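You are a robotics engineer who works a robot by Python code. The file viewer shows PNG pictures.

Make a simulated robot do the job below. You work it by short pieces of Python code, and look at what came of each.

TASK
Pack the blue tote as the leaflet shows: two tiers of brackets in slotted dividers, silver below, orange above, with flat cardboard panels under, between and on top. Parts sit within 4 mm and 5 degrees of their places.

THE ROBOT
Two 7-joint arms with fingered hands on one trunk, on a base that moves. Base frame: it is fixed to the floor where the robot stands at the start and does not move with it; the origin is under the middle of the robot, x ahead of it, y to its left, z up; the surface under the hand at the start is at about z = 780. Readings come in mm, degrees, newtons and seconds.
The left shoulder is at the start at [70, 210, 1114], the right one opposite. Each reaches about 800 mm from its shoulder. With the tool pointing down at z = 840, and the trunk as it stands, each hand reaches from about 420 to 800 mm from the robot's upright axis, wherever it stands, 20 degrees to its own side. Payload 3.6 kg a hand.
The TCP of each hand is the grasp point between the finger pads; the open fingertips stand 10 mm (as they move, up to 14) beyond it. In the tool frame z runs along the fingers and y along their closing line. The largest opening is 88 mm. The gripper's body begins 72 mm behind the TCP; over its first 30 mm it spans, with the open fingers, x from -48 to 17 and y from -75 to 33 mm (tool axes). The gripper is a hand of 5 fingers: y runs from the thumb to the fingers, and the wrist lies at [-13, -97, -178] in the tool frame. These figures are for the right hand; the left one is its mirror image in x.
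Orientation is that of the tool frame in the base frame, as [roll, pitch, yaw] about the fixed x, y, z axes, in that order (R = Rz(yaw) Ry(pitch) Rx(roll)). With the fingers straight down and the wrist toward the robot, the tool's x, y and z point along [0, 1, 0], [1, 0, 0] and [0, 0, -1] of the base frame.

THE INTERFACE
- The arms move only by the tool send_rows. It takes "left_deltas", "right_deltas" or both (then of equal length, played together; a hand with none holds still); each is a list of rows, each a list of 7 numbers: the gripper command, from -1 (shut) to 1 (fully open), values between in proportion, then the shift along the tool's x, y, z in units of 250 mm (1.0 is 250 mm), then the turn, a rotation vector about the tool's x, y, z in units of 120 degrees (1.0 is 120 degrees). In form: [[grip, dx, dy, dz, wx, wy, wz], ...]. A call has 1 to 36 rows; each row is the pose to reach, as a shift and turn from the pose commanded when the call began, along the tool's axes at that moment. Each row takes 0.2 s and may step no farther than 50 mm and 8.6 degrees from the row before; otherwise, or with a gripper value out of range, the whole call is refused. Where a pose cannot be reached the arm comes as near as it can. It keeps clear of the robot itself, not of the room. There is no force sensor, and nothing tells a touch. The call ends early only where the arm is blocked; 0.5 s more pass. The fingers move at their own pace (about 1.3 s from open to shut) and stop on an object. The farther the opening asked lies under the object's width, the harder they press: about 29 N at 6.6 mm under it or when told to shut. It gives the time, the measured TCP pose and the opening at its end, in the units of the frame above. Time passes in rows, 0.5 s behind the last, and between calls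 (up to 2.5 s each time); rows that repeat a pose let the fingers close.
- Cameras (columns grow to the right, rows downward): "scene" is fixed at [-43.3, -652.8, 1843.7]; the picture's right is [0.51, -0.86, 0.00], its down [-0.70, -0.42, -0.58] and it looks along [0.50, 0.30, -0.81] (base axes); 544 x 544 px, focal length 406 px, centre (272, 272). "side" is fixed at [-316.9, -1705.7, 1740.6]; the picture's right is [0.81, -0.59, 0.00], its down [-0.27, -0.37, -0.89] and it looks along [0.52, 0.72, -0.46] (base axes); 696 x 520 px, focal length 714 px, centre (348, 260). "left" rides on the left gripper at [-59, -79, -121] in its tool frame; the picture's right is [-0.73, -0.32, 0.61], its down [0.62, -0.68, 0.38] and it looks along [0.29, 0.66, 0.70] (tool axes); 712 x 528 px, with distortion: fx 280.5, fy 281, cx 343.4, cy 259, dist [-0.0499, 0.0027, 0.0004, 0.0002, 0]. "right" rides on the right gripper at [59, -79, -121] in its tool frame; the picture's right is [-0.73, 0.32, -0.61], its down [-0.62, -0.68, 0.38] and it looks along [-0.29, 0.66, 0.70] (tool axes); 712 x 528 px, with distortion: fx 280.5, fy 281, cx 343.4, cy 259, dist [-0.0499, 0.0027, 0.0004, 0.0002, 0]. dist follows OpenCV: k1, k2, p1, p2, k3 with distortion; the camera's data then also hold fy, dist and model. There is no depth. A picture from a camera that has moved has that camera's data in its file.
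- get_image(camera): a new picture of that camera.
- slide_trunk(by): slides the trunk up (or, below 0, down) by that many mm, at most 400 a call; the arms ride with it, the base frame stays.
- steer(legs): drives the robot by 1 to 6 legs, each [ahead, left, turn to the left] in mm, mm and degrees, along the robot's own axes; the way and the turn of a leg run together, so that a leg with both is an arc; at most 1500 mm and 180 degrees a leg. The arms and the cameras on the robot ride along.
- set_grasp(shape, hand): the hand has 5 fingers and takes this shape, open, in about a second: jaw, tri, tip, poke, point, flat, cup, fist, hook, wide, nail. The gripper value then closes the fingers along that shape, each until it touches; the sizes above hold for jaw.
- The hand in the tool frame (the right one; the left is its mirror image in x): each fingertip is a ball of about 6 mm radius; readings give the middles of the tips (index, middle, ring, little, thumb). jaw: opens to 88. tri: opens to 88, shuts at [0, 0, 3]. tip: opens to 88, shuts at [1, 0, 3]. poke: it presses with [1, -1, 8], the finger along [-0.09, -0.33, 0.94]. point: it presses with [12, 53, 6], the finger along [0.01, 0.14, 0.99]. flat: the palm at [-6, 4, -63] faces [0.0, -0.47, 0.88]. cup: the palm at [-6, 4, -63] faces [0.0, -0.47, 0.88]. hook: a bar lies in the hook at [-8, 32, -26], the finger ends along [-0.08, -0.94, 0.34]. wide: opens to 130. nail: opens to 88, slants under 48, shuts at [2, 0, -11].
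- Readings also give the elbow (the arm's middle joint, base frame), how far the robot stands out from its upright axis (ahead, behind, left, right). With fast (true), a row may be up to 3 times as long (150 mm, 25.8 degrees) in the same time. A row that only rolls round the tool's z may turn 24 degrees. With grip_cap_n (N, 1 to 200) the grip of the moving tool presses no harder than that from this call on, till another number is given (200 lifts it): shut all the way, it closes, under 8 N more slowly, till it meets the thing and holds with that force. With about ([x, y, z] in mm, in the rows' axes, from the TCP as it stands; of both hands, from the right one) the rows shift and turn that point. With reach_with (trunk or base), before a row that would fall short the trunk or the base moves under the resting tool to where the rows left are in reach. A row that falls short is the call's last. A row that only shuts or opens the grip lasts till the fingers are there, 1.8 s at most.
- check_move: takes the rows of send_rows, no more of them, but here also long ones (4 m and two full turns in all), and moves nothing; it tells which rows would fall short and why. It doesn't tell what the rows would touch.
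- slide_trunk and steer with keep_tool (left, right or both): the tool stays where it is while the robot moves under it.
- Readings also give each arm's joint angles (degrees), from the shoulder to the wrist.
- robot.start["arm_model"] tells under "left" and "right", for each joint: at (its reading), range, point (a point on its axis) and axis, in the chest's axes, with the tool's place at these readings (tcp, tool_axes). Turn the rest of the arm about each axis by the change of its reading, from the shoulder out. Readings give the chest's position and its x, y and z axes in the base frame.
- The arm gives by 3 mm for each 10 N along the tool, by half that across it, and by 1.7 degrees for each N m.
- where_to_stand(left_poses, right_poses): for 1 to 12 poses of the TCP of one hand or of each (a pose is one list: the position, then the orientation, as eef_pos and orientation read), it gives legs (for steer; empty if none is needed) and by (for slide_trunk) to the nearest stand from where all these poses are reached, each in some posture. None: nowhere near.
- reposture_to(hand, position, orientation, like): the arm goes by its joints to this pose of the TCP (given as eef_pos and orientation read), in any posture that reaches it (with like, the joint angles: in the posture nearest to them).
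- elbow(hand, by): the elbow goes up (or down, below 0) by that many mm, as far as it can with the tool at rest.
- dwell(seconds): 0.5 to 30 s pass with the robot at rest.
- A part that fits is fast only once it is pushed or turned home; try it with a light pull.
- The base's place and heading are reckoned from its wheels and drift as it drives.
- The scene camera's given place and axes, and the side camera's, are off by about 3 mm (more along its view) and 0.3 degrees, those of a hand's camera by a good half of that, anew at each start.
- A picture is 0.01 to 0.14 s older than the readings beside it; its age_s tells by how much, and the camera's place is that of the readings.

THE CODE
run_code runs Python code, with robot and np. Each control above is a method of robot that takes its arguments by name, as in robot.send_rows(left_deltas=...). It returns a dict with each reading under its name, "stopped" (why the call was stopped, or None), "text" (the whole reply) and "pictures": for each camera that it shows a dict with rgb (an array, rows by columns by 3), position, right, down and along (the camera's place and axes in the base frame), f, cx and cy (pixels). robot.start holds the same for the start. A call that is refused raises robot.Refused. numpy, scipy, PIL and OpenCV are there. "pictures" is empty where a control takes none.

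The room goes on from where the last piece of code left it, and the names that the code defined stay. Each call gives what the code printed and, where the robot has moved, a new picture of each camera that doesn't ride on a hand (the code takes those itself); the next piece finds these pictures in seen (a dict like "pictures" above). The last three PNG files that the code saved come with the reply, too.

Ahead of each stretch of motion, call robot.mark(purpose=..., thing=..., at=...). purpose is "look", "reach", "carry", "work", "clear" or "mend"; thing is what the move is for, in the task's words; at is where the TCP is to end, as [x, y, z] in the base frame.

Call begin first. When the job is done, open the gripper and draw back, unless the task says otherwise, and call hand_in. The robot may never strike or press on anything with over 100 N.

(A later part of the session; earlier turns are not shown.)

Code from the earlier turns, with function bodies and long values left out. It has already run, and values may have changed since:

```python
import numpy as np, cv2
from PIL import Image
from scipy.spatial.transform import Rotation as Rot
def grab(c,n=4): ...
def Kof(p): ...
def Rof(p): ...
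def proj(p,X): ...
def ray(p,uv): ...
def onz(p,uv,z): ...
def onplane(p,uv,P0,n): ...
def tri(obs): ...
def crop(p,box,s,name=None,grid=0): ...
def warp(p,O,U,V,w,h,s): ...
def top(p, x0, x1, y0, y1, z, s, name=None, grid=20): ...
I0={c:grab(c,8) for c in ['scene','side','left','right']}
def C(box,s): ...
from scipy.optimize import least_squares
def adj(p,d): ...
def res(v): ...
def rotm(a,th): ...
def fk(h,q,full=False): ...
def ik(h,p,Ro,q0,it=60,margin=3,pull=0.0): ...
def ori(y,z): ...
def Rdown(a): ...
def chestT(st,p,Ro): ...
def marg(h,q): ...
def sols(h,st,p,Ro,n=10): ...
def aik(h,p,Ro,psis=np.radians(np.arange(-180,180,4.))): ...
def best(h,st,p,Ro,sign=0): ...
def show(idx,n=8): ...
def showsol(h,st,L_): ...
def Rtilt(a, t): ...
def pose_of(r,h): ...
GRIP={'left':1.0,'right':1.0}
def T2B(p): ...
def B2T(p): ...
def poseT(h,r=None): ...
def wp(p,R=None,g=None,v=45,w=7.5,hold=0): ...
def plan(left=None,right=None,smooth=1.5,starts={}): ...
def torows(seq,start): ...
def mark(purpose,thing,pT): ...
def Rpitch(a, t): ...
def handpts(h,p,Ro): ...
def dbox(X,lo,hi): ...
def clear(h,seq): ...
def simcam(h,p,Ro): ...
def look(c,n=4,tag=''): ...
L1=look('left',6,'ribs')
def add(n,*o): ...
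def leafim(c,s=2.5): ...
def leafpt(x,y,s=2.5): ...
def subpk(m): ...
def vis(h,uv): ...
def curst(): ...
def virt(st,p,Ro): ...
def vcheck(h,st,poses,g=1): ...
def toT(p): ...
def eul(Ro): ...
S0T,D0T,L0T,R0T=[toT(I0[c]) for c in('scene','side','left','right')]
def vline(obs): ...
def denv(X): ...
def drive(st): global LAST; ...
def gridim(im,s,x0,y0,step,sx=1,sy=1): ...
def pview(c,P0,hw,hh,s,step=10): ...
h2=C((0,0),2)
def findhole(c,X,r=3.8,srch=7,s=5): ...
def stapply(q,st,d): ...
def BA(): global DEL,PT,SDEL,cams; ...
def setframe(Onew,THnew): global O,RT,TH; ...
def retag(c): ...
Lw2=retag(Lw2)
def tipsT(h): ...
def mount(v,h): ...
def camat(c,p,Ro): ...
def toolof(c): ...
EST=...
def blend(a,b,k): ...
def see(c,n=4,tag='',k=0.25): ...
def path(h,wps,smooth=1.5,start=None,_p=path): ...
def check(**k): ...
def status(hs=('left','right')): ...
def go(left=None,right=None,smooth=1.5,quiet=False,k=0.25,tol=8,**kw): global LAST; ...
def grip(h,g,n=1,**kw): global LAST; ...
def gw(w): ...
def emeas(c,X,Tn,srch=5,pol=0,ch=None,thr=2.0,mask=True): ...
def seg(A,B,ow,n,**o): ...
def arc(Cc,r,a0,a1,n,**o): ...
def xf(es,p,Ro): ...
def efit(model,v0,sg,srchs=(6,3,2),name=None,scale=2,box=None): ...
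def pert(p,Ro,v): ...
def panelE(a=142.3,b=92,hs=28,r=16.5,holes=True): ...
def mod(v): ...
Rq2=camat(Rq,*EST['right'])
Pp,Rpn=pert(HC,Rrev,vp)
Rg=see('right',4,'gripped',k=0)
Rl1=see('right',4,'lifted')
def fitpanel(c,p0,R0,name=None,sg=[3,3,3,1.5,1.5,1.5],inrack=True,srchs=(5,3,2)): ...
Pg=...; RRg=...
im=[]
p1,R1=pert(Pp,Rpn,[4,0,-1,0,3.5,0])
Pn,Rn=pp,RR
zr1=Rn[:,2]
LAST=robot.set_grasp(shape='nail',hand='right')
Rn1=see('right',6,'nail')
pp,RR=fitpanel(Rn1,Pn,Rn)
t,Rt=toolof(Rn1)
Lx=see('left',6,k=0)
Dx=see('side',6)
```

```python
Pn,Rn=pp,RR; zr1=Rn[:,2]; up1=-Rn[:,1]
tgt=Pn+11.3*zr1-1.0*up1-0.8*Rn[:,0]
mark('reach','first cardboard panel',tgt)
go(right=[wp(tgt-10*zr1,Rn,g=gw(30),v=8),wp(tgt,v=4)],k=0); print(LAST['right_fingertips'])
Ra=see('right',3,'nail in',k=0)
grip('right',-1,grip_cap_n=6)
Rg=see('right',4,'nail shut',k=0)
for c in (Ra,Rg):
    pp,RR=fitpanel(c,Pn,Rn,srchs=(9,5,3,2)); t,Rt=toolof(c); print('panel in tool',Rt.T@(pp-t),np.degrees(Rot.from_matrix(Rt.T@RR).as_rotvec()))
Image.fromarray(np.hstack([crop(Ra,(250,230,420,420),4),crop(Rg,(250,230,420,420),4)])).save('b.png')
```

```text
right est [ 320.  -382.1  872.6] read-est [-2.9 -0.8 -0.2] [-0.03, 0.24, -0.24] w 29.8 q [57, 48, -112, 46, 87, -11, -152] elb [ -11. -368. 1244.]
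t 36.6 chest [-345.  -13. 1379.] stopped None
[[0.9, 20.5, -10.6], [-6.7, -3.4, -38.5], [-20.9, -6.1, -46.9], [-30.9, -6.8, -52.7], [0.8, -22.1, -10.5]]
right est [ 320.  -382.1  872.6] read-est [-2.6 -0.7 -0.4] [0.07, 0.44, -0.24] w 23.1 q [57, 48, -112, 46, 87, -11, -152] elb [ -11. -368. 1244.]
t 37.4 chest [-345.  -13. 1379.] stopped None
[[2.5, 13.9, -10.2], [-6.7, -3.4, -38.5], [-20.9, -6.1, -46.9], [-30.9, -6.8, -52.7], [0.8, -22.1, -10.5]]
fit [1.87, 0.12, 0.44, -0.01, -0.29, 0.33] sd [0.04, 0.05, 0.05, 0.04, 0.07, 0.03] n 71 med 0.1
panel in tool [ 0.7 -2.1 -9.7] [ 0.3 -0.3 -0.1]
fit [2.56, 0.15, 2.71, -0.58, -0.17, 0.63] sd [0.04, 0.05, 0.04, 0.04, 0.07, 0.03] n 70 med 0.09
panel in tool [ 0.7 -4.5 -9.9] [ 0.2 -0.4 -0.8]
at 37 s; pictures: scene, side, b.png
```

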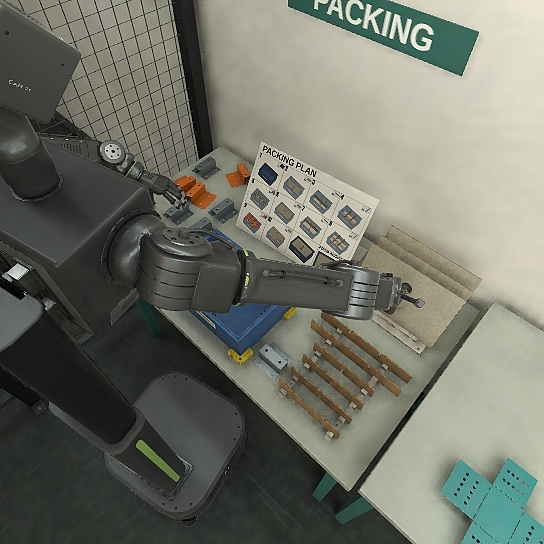

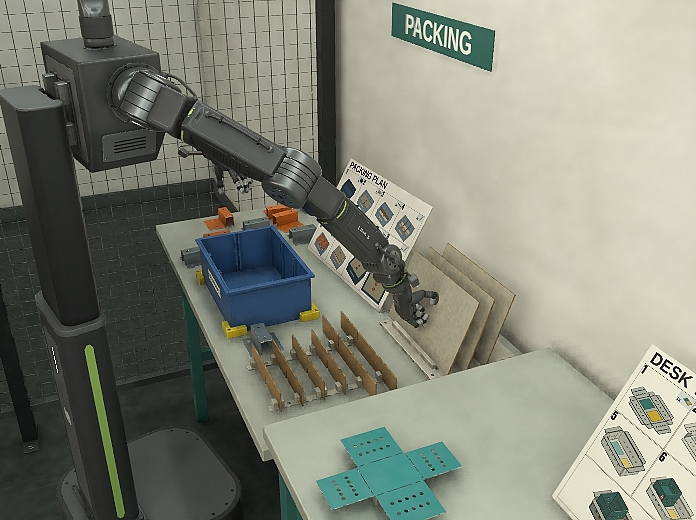

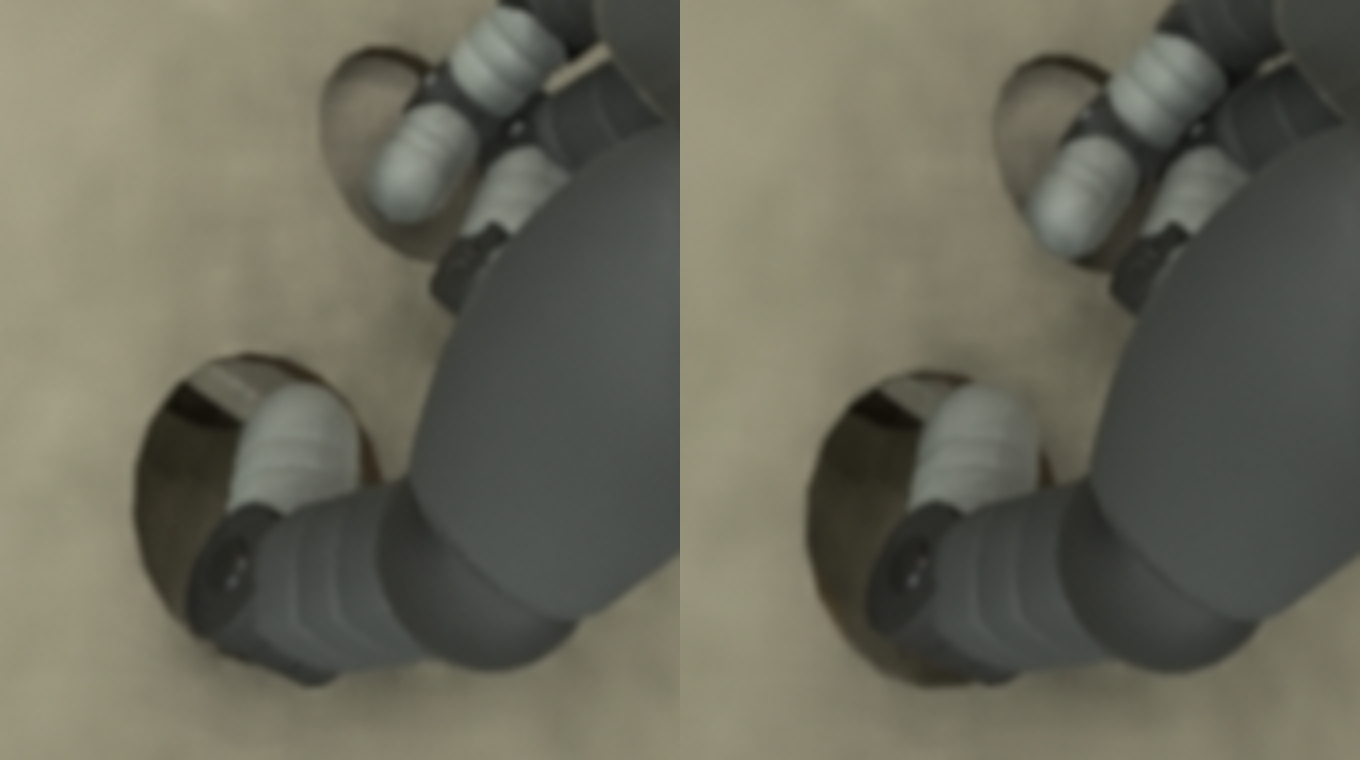

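```python
mark('carry','first cardboard panel',(0,0,790))
p=EST['right'][0]
go(right=[wp(p+6*up1-1.0*zr1,v=5),wp(p+26*up1-4*zr1,v=8)],k=0); print(LAST['right_fingertips'])
Rh=see('right',4,'nail lifted',k=0)
def fitheld(c,rel,name=None,srchs=(9,5,3,2),sg=[3,3,3,3,3,2],extra=None):
    t,Rt=toolof(c); pp,RR=fitpanel(c,t+Rt@rel[0],Rt@rel[1],name,sg=sg,inrack=False,srchs=srchs)
    rel=(Rt.T@(pp-t),Rt.T@RR); print('panel in tool',rel[0],np.round(np.degrees(Rot.from_matrix(rel[1]).as_rotvec()),2).tolist()); return rel
REL=fitheld(Rh,(np.array([0.7,-4.5,-9.9]),np.eye(3)),'a.png')
crop(Rh,(250,230,420,420),4,'b.png')
```

```text
right est [ 326.  -382.   898.2] read-est [ 0.4 -1.3 -0.2] [0.07, 0.14, -0.24] w 16.3 q [61, 51, -114, 52, 80, -13, -145] elb [ -11. -380. 1265.]
t 39.1 chest [-343.  -11. 1379.] stopped None
[[1.9, 13.3, -10.1], [-5.9, -2.3, -49.3], [-21.3, -5.9, -54.7], [-30.8, -5.2, -59.2], [2.0, -17.7, -11.3]]
fit [0.09, -0.13, -1.59, 1.86, -0.89, -0.39] sd [0.04, 0.05, 0.05, 0.05, 0.06, 0.03] n 85 med 0.12
panel in tool [ 0.8 -3.1 -9.2] [0.88, -0.33, 1.88]
at 39 s; pictures: scene, side, a.png, b.png
```

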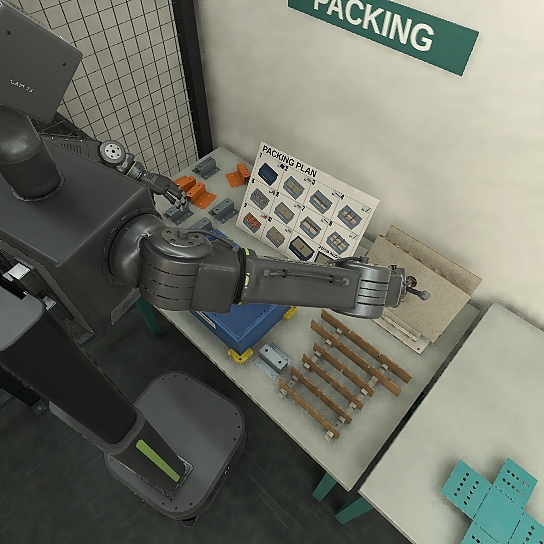

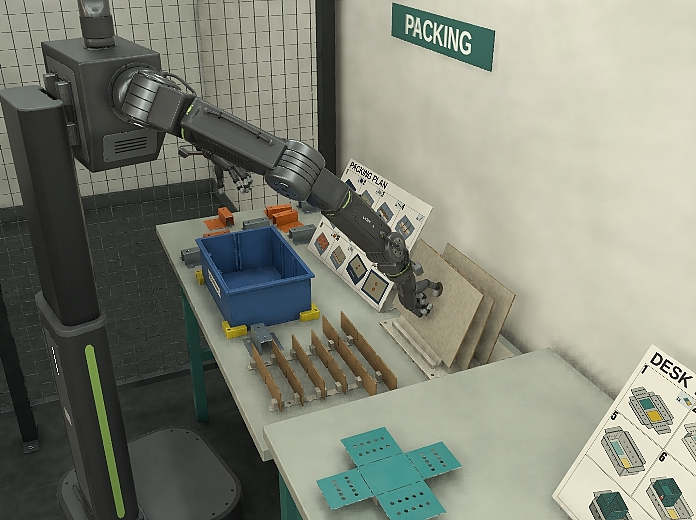

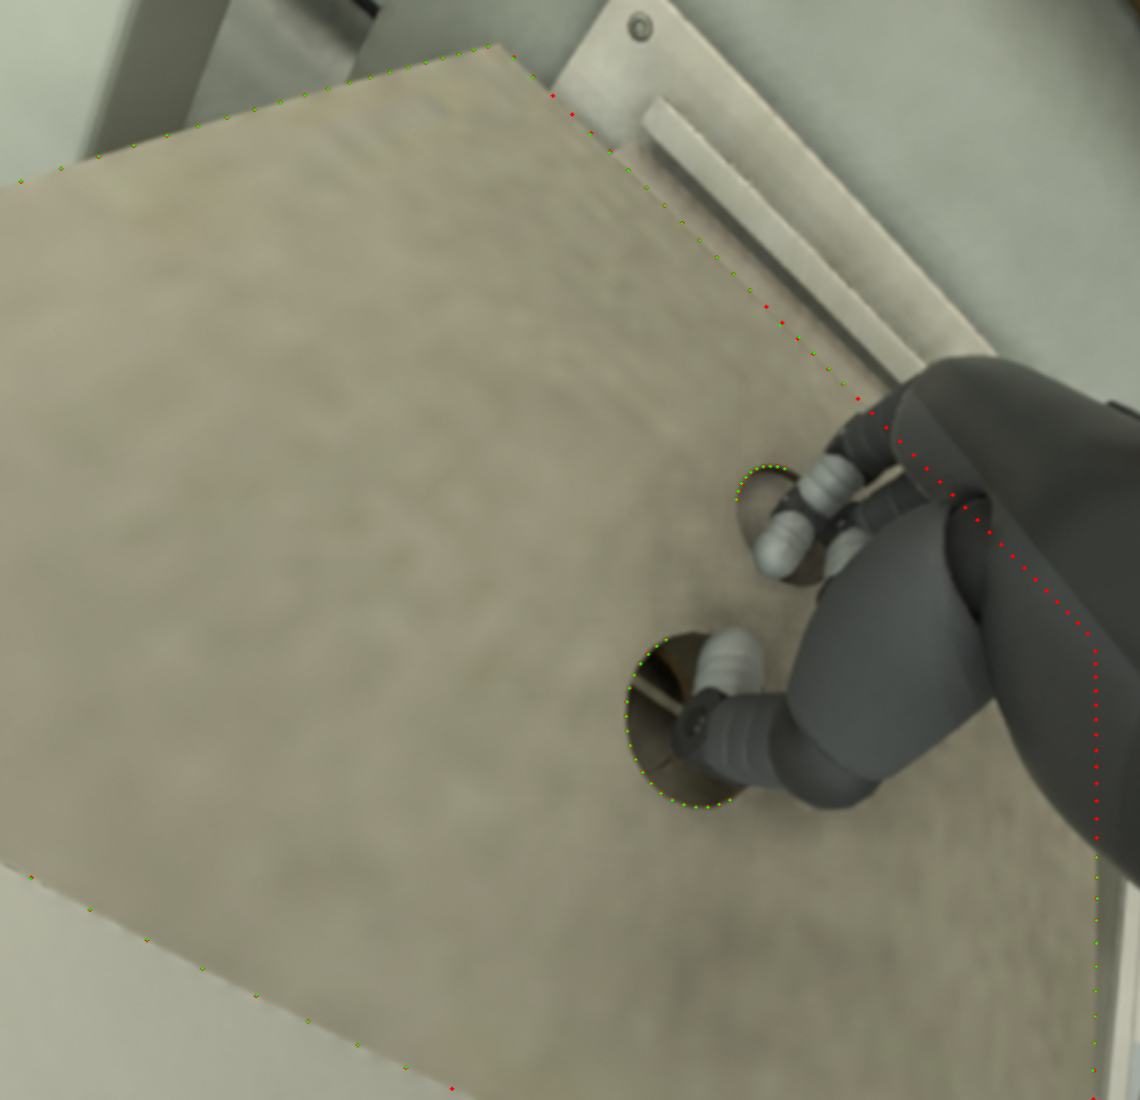

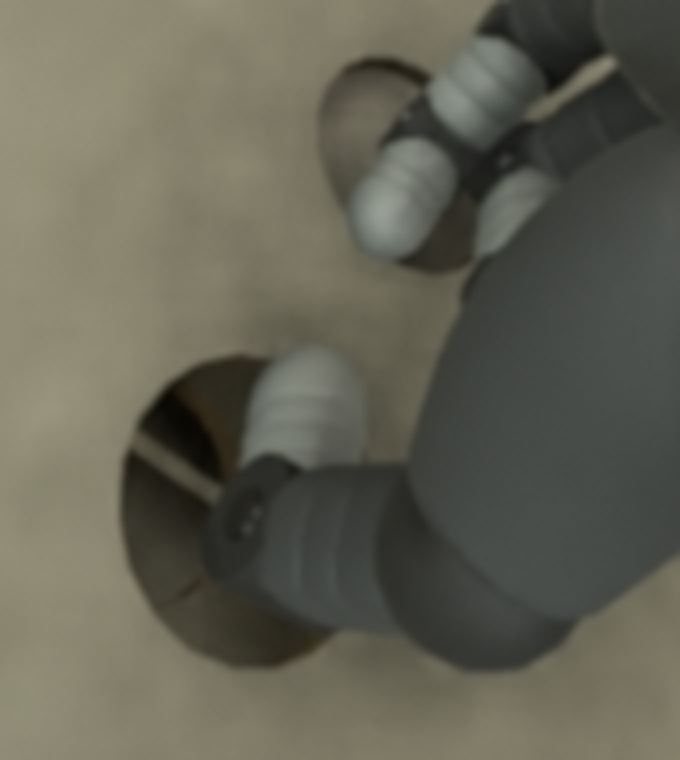

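```python
BL=(0,0,1)
def toteE(c,A=150,B=100,z=902.5,sides='FNLR',outer=True):
    E=[]; cp=c['position']
    for s,(n,t,d,l) in dict(F=((1,0,0),(0,1,0),B,A),N=((-1,0,0),(0,1,0),B,A),L=((0,1,0),(1,0,0),A,B),R=((0,-1,0),(1,0,0),A,B)).items():
        if s not in sides: continue
        n=np.array(n,float); t=np.array(t,float); Zz=np.array([0,0,z])
        for a,b in ([(-l+6,-62),(-38,38),(62,l-6)] if l>120 else [(-l+6,-12),(12,l-6)]):
            E.append(seg(n*d+t*a+Zz,n*d+t*b+Zz,-n,10,pol=-1,ch=BL,thr=2.5))
    return E
L0T=toT(I0['left']); R0T=toT(I0['right']); S0T=toT(I0['scene']); D0T=toT(I0['side']); L1T=toT(L1)
for nm,c in (('a.png',L0T),('b.png',Lx),(None,L1T),(None,R0T)):
    def mod(v): return [(c,xf(toteE(c,v[6],v[7],0),*pert(np.array([0,0,902.5]),np.eye(3),v)))]
    efit(mod,[0]*6+[150,100],[3,3,2,.2,.2,.5,.01,2],name=nm,srchs=(4,3,2))
def fitpose(c): pass
def toolfor(Pobj,Robj,rel):
    Rt=Robj@rel[1].T; return np.array(Pobj,float)-Rt@rel[0],Rt
PANP=np.array([(a,b,4) for a in np.linspace(-142,142,9) for b in np.linspace(-92,92,7)])
def clearobj(seq,rel,PP):
    o={}
    for i,(p,Ro,g) in enumerate(seq):
        for k,d in denv(p+(rel[0]+PP@rel[1].T)@Ro.T).items():
            if k not in o or d.min()<o[k][0]: o[k]=(round(float(d.min())),i)
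    return o
def Rpan(lean): return ori([-np.sin(np.radians(lean)),0,-np.cos(np.radians(lean))],[np.cos(np.radians(lean)),0,-np.sin(np.radians(lean))])
def pwp(P,lean,**k): return wp(*toolfor(P,Rpan(lean),REL),**k)
mv=dict(right=[pwp((285,-383,945),26,v=22,w=5),pwp((170,-330,985),58,v=36,w=6),pwp((40,-130,975),86,v=42,w=6),pwp((0,-10,945),90,v=36),pwp((0,0,913),90,v=14)])
pl=check(**mv); print(clearobj(pl['right'],REL,PANP))
```

```text
fit [-0.66, -1.07, -0.19, 0.0, -0.01, -0.06, 150.0, 100.21] sd [0.13, 0.17, 0.33, 0.1, 0.18, 0.07, 0.01, 0.14] n 74 med 0.05
fit [-0.09, 0.72, 0.4, 0.07, -0.08, 0.06, 150.0, 100.07] sd [0.24, 0.71, 0.48, 0.07, 0.09, 0.03, 0.01, 0.31] n 100 med 0.08
fit [0.12, -1.01, -0.05, -0.06, 0.02, 0.02, 150.0, 100.05] sd [1.83, 0.4, 1.9, 0.16, 0.2, 0.09, 0.01, 1.7] n 29 med 0.05
fit [0.72, -1.68, -0.87, 0.29, -0.08, 0.2, 150.0, 100.5] sd [0.38, 0.37, 0.82, 0.18, 0.2, 0.1, 0.01, 0.35] n 76 med 0.09
21 rows: every row is in reach {'right': {'tote': 39}}
{'leaf': (32, 0), 'table': (38, 0), 'fence': (508, 20), 'wall': (148, 0), 'tote': (9, 20), 'div': (65, 5), 'tab2': (56, 1)}
at 39 s; pictures: scene, side, a.png, b.png
```

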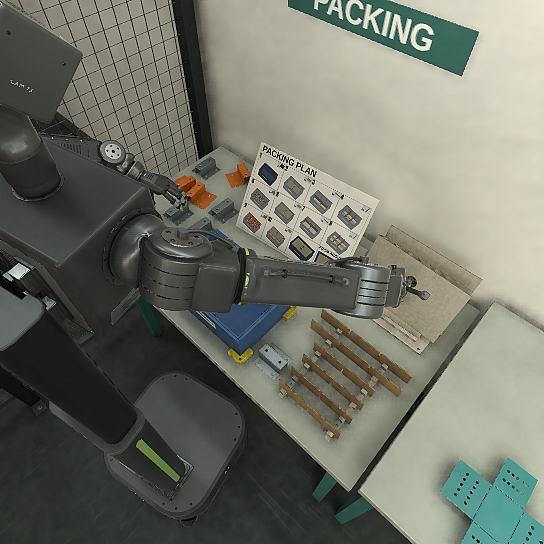

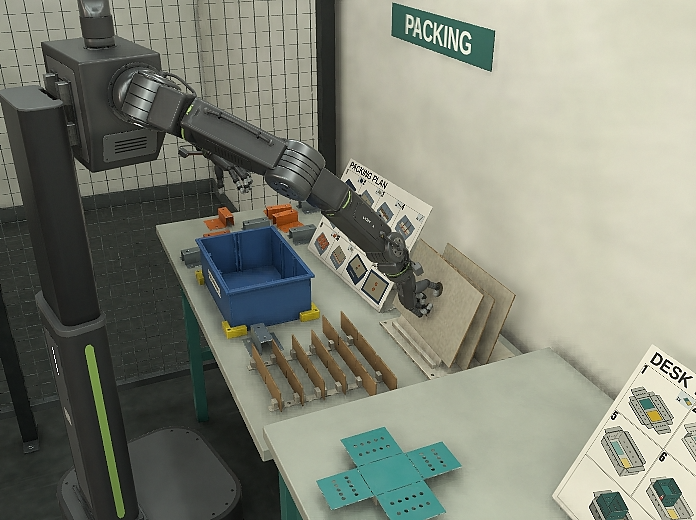

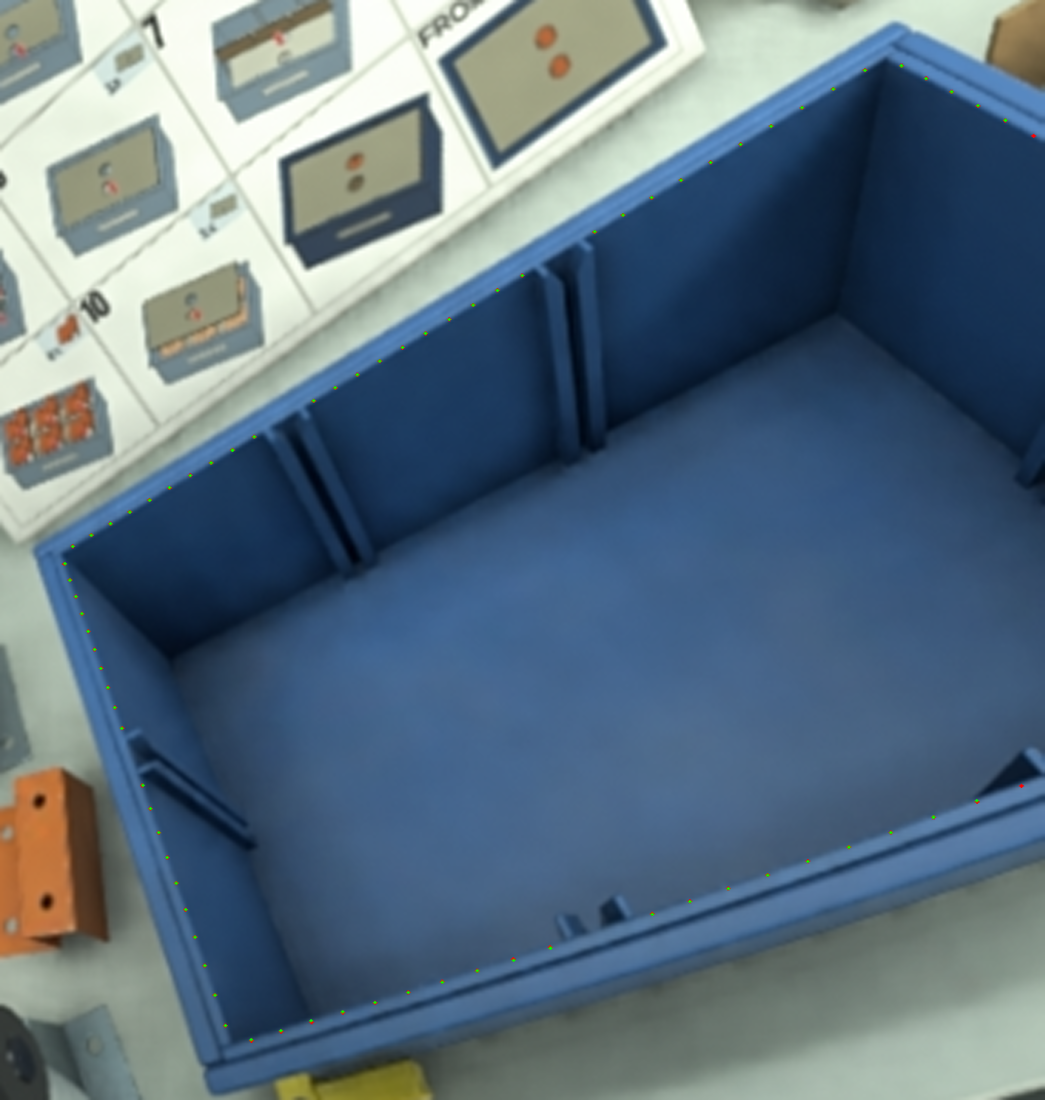

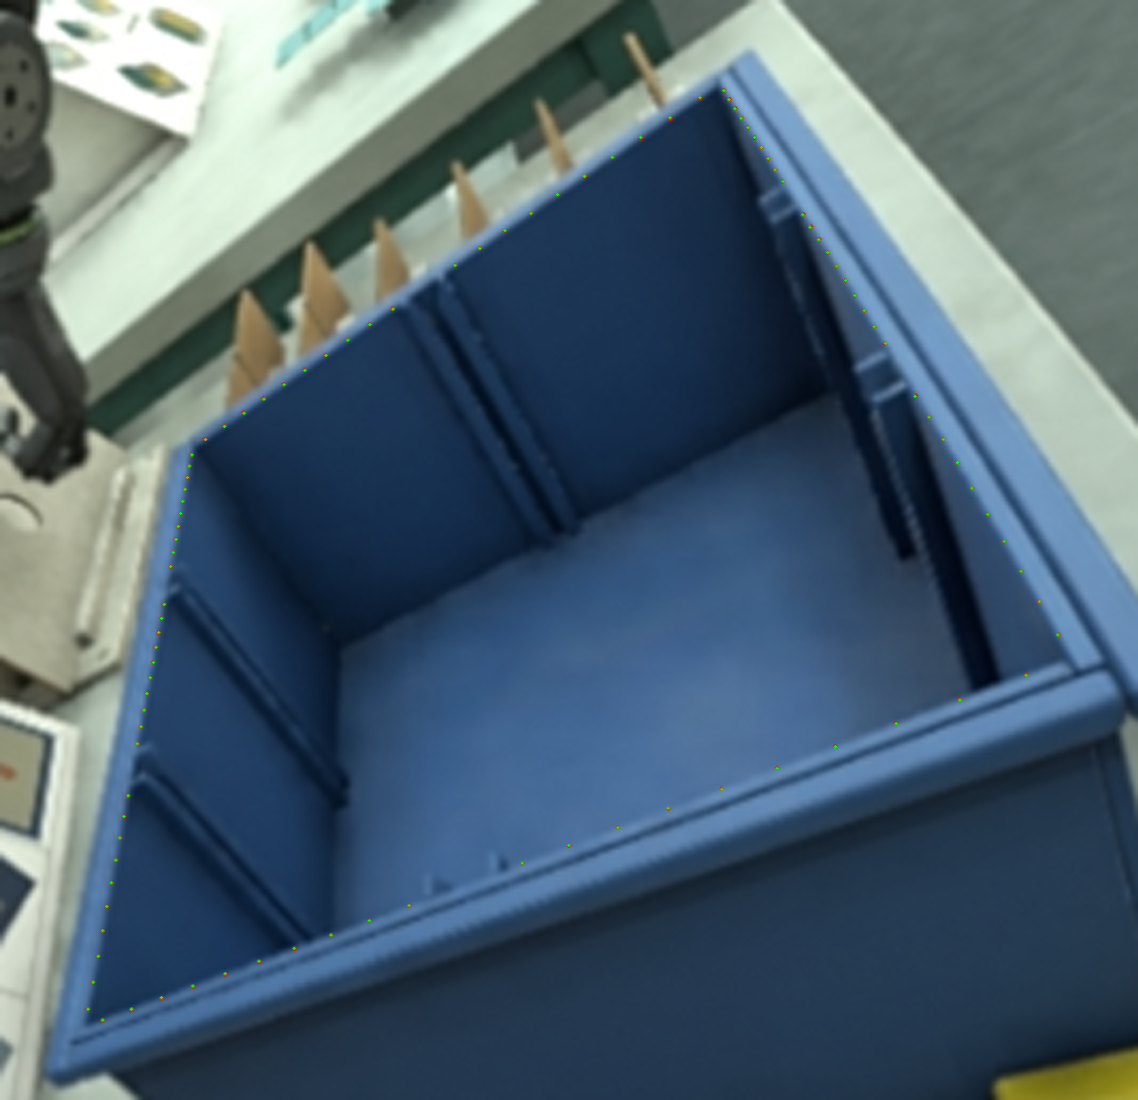

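```python
go(**mv); print(LAST['right_fingertips'])
Rh=see('right',4,'hover p1',k=0.25); Lh=see('left',4,'hover p1',k=0)
REL=fitheld(Rh,REL)
def topT(c,u0,u1,v0,v1,z,s,step=10):
    return gridim(warp(c,[u1,v1,z],[0,-1,0],[-1,0,0],v1-v0,u1-u0,s),s,v1,u1,step,-1,-1)
Image.fromarray(Rh['rgb']).resize((1424,1056),Image.BICUBIC).save('a.png')
crop(Lh,(330,0,680,330),4,'b.png')
Image.fromarray(np.vstack([topT(L1T,80,112,25,75,902.5,14,5),topT(L1T,-16,16,120,170,902.5,14,5)])).save('c.png')
```

```text
right est [ -3.2   0.7 903.8] read-est [1.4 1.  1.4] [0.22, -0.18, -0.18] w 14.4 q [67, 19, -114, 81, 111, -68, -116] elb [  46. -217. 1250.]
t 44.5 chest [-345.  -11. 1380.] stopped None
[[3.0, 12.6, -10.8], [-7.2, -2.0, -49.5], [-20.6, -3.8, -54.6], [-30.8, -5.2, -59.2], [1.7, -17.4, -10.2]]
fit [2.61, -1.87, -1.3, -0.5, 0.72, -2.12] sd [0.13, 0.12, 0.13, 0.08, 0.12, 0.11] n 54 med 0.46
panel in tool [ 2.8 -5.6 -8. ] [0.16, 0.14, 4.0]
at 45 s; pictures: scene, side, a.png, b.png, c.png
```

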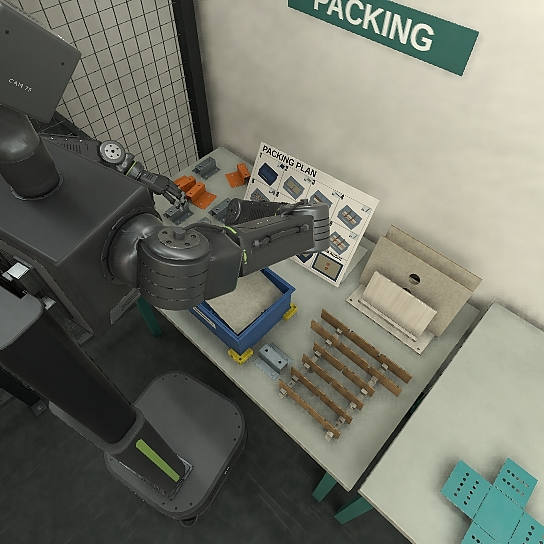

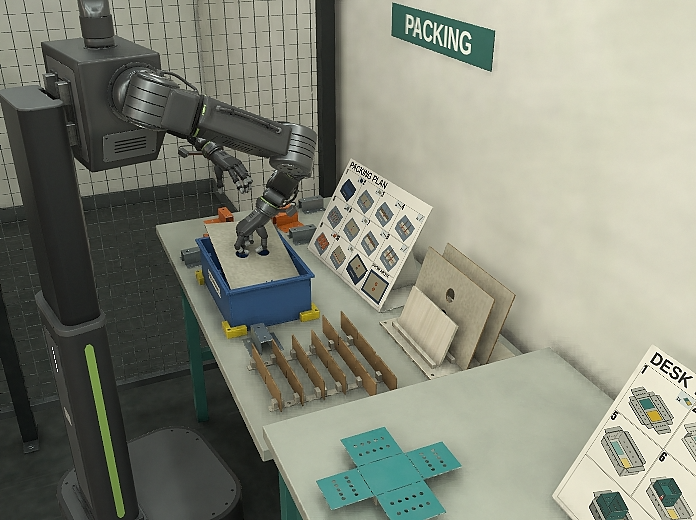

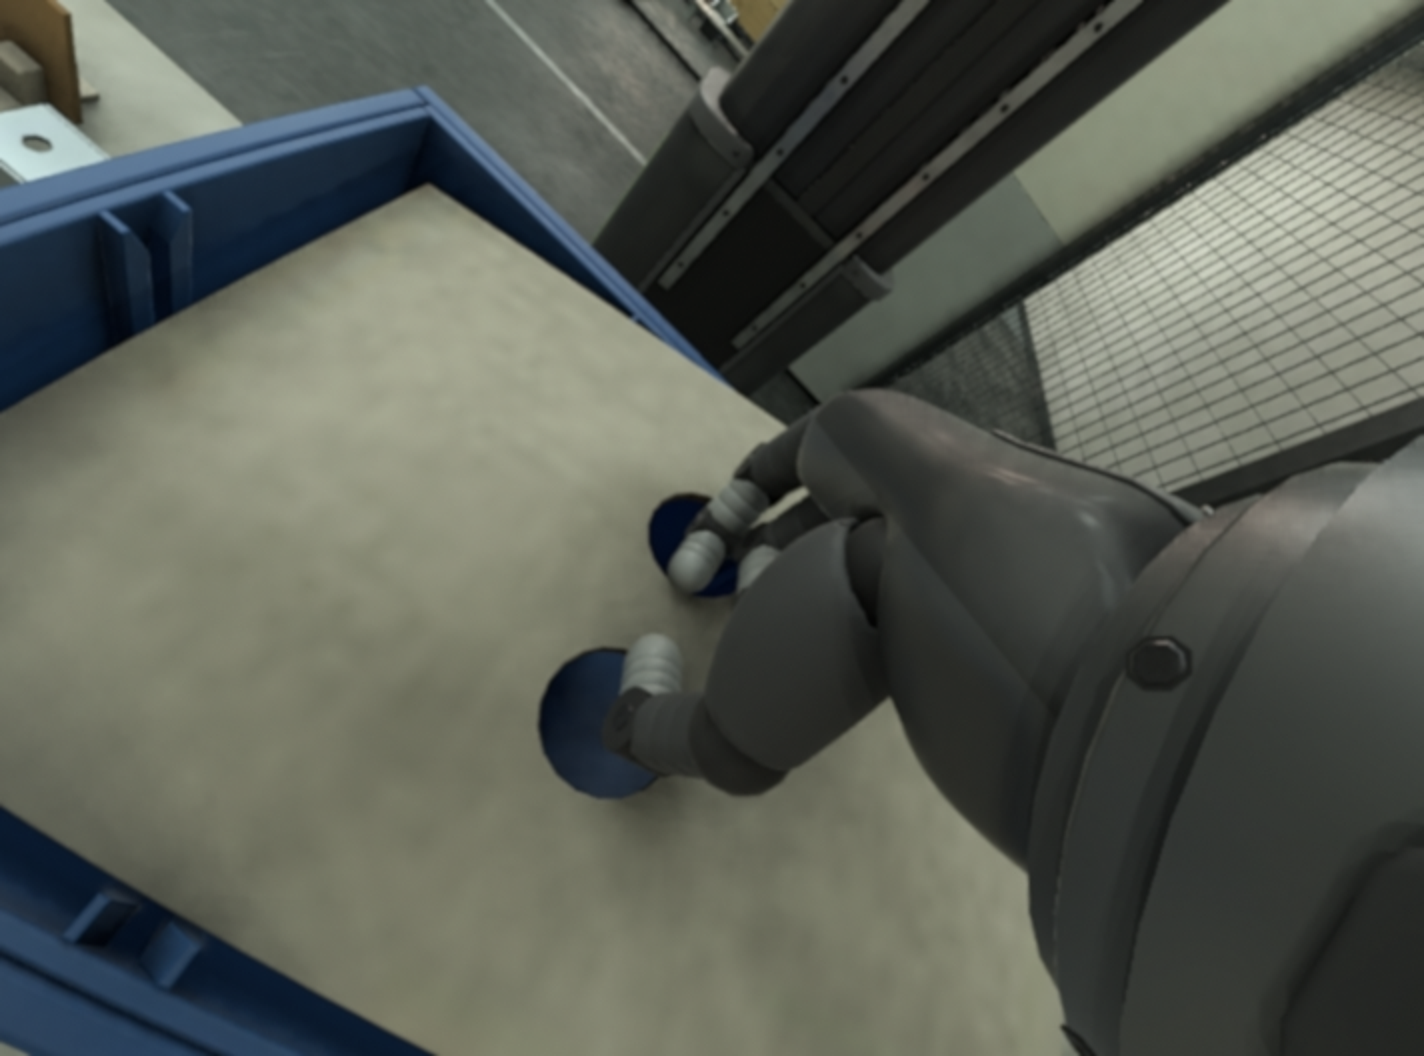

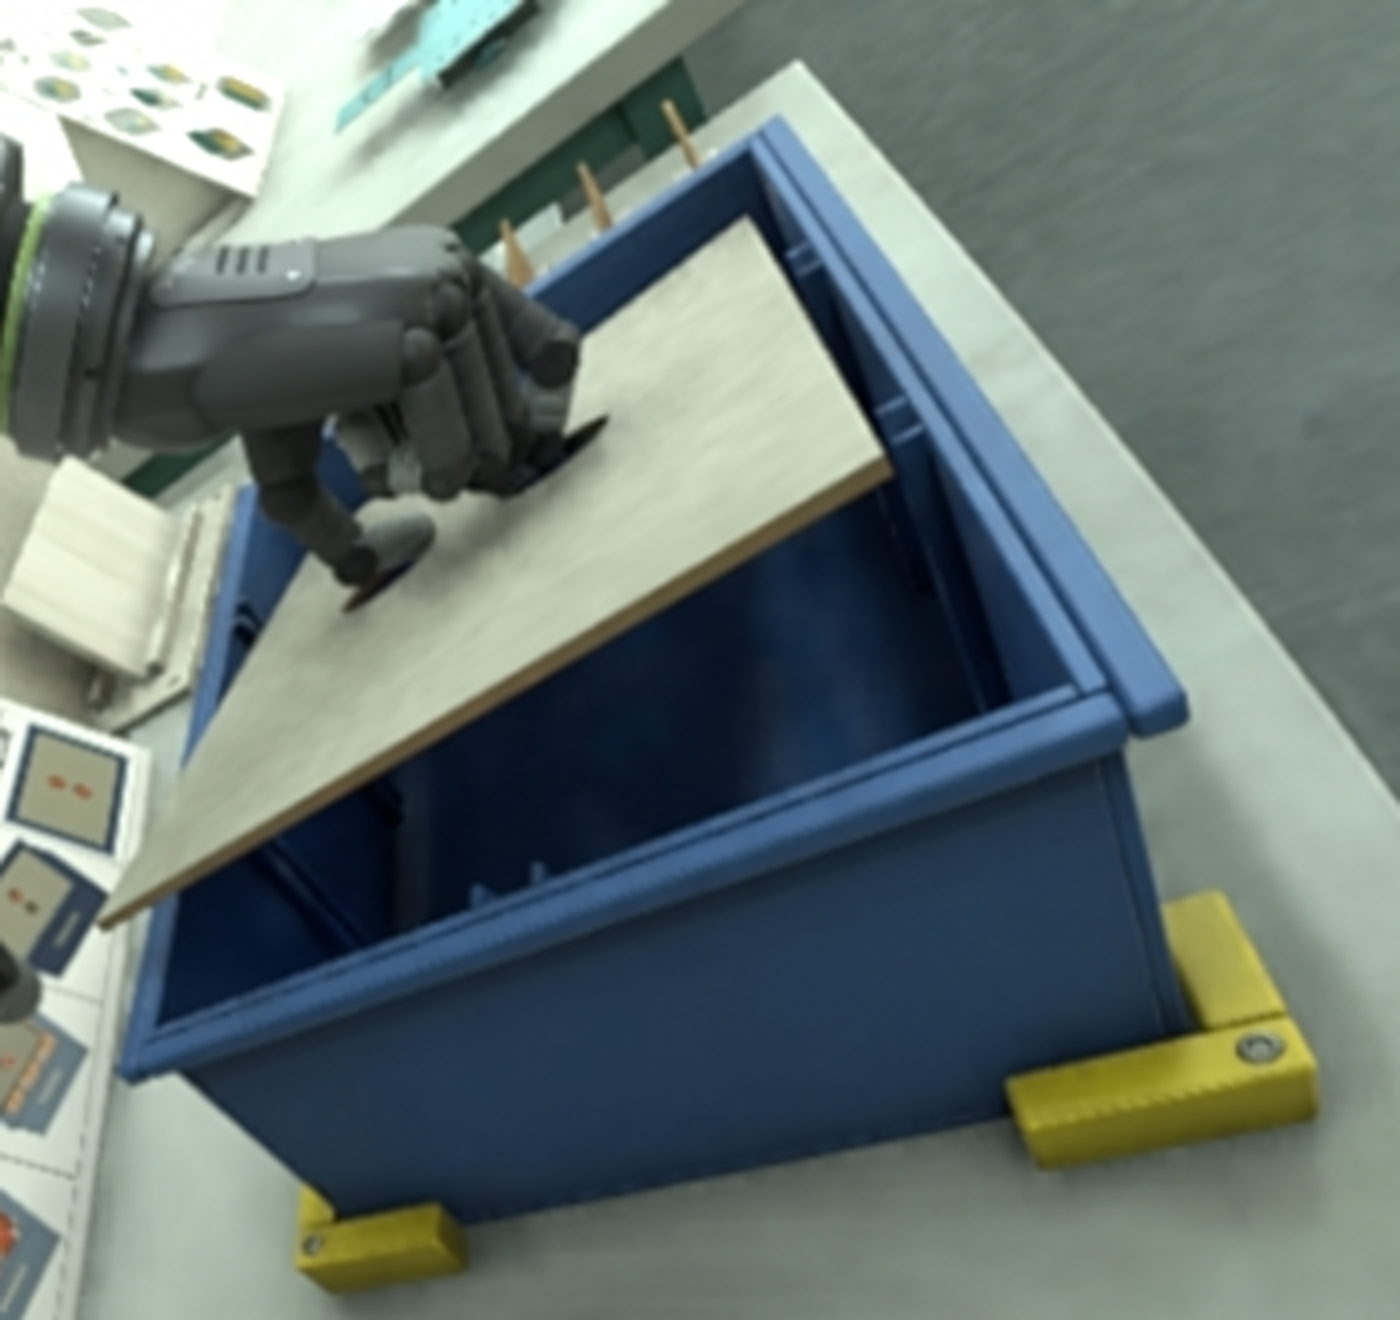

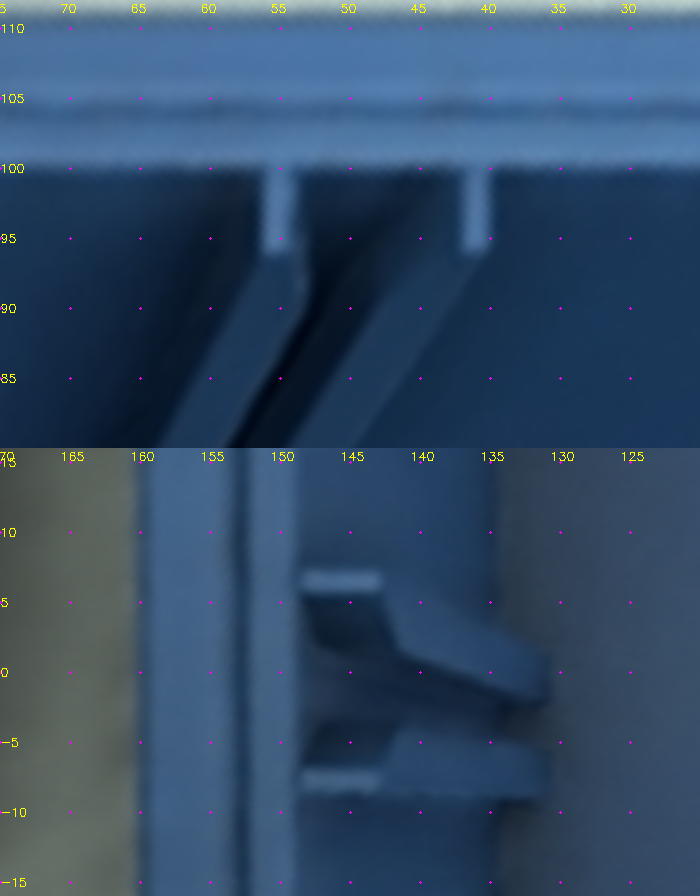

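```python
def fittote(c,name=None,sg=[3,3,2,.15,.15,.3],sides='FNLR',E=None,srchs=(5,3,2)):
    """returns the camera re-placed so that the tote sits at the origin"""
    def mod(v): return [(c,xf(E or toteE(c,150,100,0,sides),*pert(np.array([0,0,902.5]),np.eye(3),v)))]
    v=efit(mod,[0]*6,sg,name=name,srchs=srchs); p,Ro=pert(np.array([0,0,902.5]),np.eye(3),v)
    q=dict(c); q['position']=Ro.T@(c['position']-p)+[0,0,902.5]
    for k in('right','down','along'): q[k]=Ro.T@c[k]
    return q
Lref=fittote(Lx,sg=[3,3,.7,.1,.1,.3])
def withimg(ref,c): q=dict(ref); q['rgb']=c['rgb']; q['f32']=c['f32']; return q
Rh=see('right',4,'hover p1',k=0); Lh=see('left',4,'hover p1',k=0)
Lh=fittote(withimg(Lref,Lh),sg=[1,1,.5,.1,.1,.2],sides='NLR')
Rhf=fittote(Rh,'c.png',sides='FNR')
t,Rt=toolof(Rhf); print('tool by tote',t,'est',EST['right'][0])
# first guess from corners
cA=C((330,0),4)
def f(v):
    p,Ro=pert(np.array([0,0,913.]),Rdown(180),v); X=p+np.array([(142,92,0),(-142,92,0),(-142,-92,0)])@Ro.T
    return np.r_[(proj(Lh,X)-[cA(749,216),cA(884,453),cA(98,918)]).ravel(),proj(Rhf,X[0])-h2(428,183)]
s=least_squares(f,[0,0,0,14,0,0]); print(s.x,s.fun)
PP,PR=pert(np.array([0,0,913.]),Rdown(180),s.x)
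def panelR():
    E=panelE(142,92,28,16.8); E[4]=arc((0,28,0),16.8,-20,60,10,mask=False); E[5]=arc((0,-28,0),16.8,-140,30,20,mask=False); return E
def panelL(): return [seg((-142,-85,0),(-142,85,0),(-1,0,0),30,pol=-1,ch=(0,0,1)),seg((-135,92,0),(135,92,0),(0,1,0),30,pol=-1,ch=(1,0,0)),seg((142,0,0),(142,85,0),(1,0,0),12,pol=-1,ch=(1,0,0)),seg((-100,-92,0),(20,-92,0),(0,-1,0),12,pol=-1,ch=(1,0,0))]
def fitpanel2(cR,cL,PP,PR,name=None,srchs=(6,3,2)):
    def mod(v):
        p,Ro=pert(PP,PR,v); o=[(cR,xf(panelR(),p,Ro))]
        if cL is not None: o.append((cL,xf(panelL(),p,Ro)))
        return o
    p,Ro=pert(PP,PR,efit(mod,[0]*6,[4,4,4,5,4,3],name=name,srchs=srchs)); rep(p,Ro); return p,Ro
def rep(p,Ro):
    print('panel',p,'rot vs flat',np.round(np.degrees(Rot.from_matrix(Ro@Rdown(180).T).as_rotvec()),2).tolist())
    print(' rib-side edges',[np.round(p+Ro@np.array(x),1).tolist() for x in [(50,92,4),(-50,92,4),(50,-92,4),(-50,-92,4),(142,0,4),(-142,0,4)]])
a=fitpanel2(Rhf,None,PP,PR); PP,PR=fitpanel2(Rhf,Lh,PP,PR,'a.png')
print('in tool',Rt.T@(PP-t),np.degrees(Rot.from_matrix(Rt.T@PR).as_rotvec()))
```

```text
fit [-0.14, 0.88, 0.51, 0.08, -0.07, 0.06] sd [0.07, 0.27, 0.15, 0.04, 0.09, 0.03] n 100 med 0.08
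fit [0.25, -1.1, 0.1, 0.03, -0.07, -0.01] sd [0.09, 0.66, 0.43, 0.08, 0.09, 0.04] n 66 med 0.05
fit [0.1, -0.26, -0.72, -0.07, 0.19, 0.17] sd [0.42, 0.51, 0.57, 0.17, 0.35, 0.24] n 25 med 0.09
tool by tote [ -2.3   1.5 905.2] est [ -2.2   1.2 904.4]
[ 2.1 -1.  -2.6 13.2  5.3 -0.7] [ 0.6 -0.1  0.1 -0.1 -0.5  0.5 -0.3 -0.1]
fit [0.0, 1.43, 0.8, -0.13, -0.09, 0.29] sd [0.05, 0.05, 0.08, 0.04, 0.05, 0.04] n 84 med 0.1
panel [  2.1   0.4 911.2] rot vs flat [13.06, 5.24, -0.41]
 rib-side edges [[-90.8, -47.7, 904.5], [-89.0, 49.7, 927.0], [92.4, -47.1, 887.7], [94.2, 50.3, 910.2], [-0.8, -137.0, 875.4], [4.2, 139.6, 939.3]]
fit [0.14, 1.42, 0.82, -0.12, 0.01, 0.23] sd [0.05, 0.04, 0.05, 0.02, 0.05, 0.04] n 163 med 0.12
panel [  2.2   0.4 911.2] rot vs flat [13.08, 5.34, -0.48]
 rib-side edges [[-90.7, -47.6, 904.7], [-88.8, 49.8, 927.2], [92.5, -47.2, 887.5], [94.4, 50.2, 910.1], [-0.9, -137.0, 875.3], [4.5, 139.6, 939.4]]
in tool [ 1.2 -4.4 -6.1] [ -4.5 -13.3   2. ]
at 45 s; pictures: c.png, a.png
```

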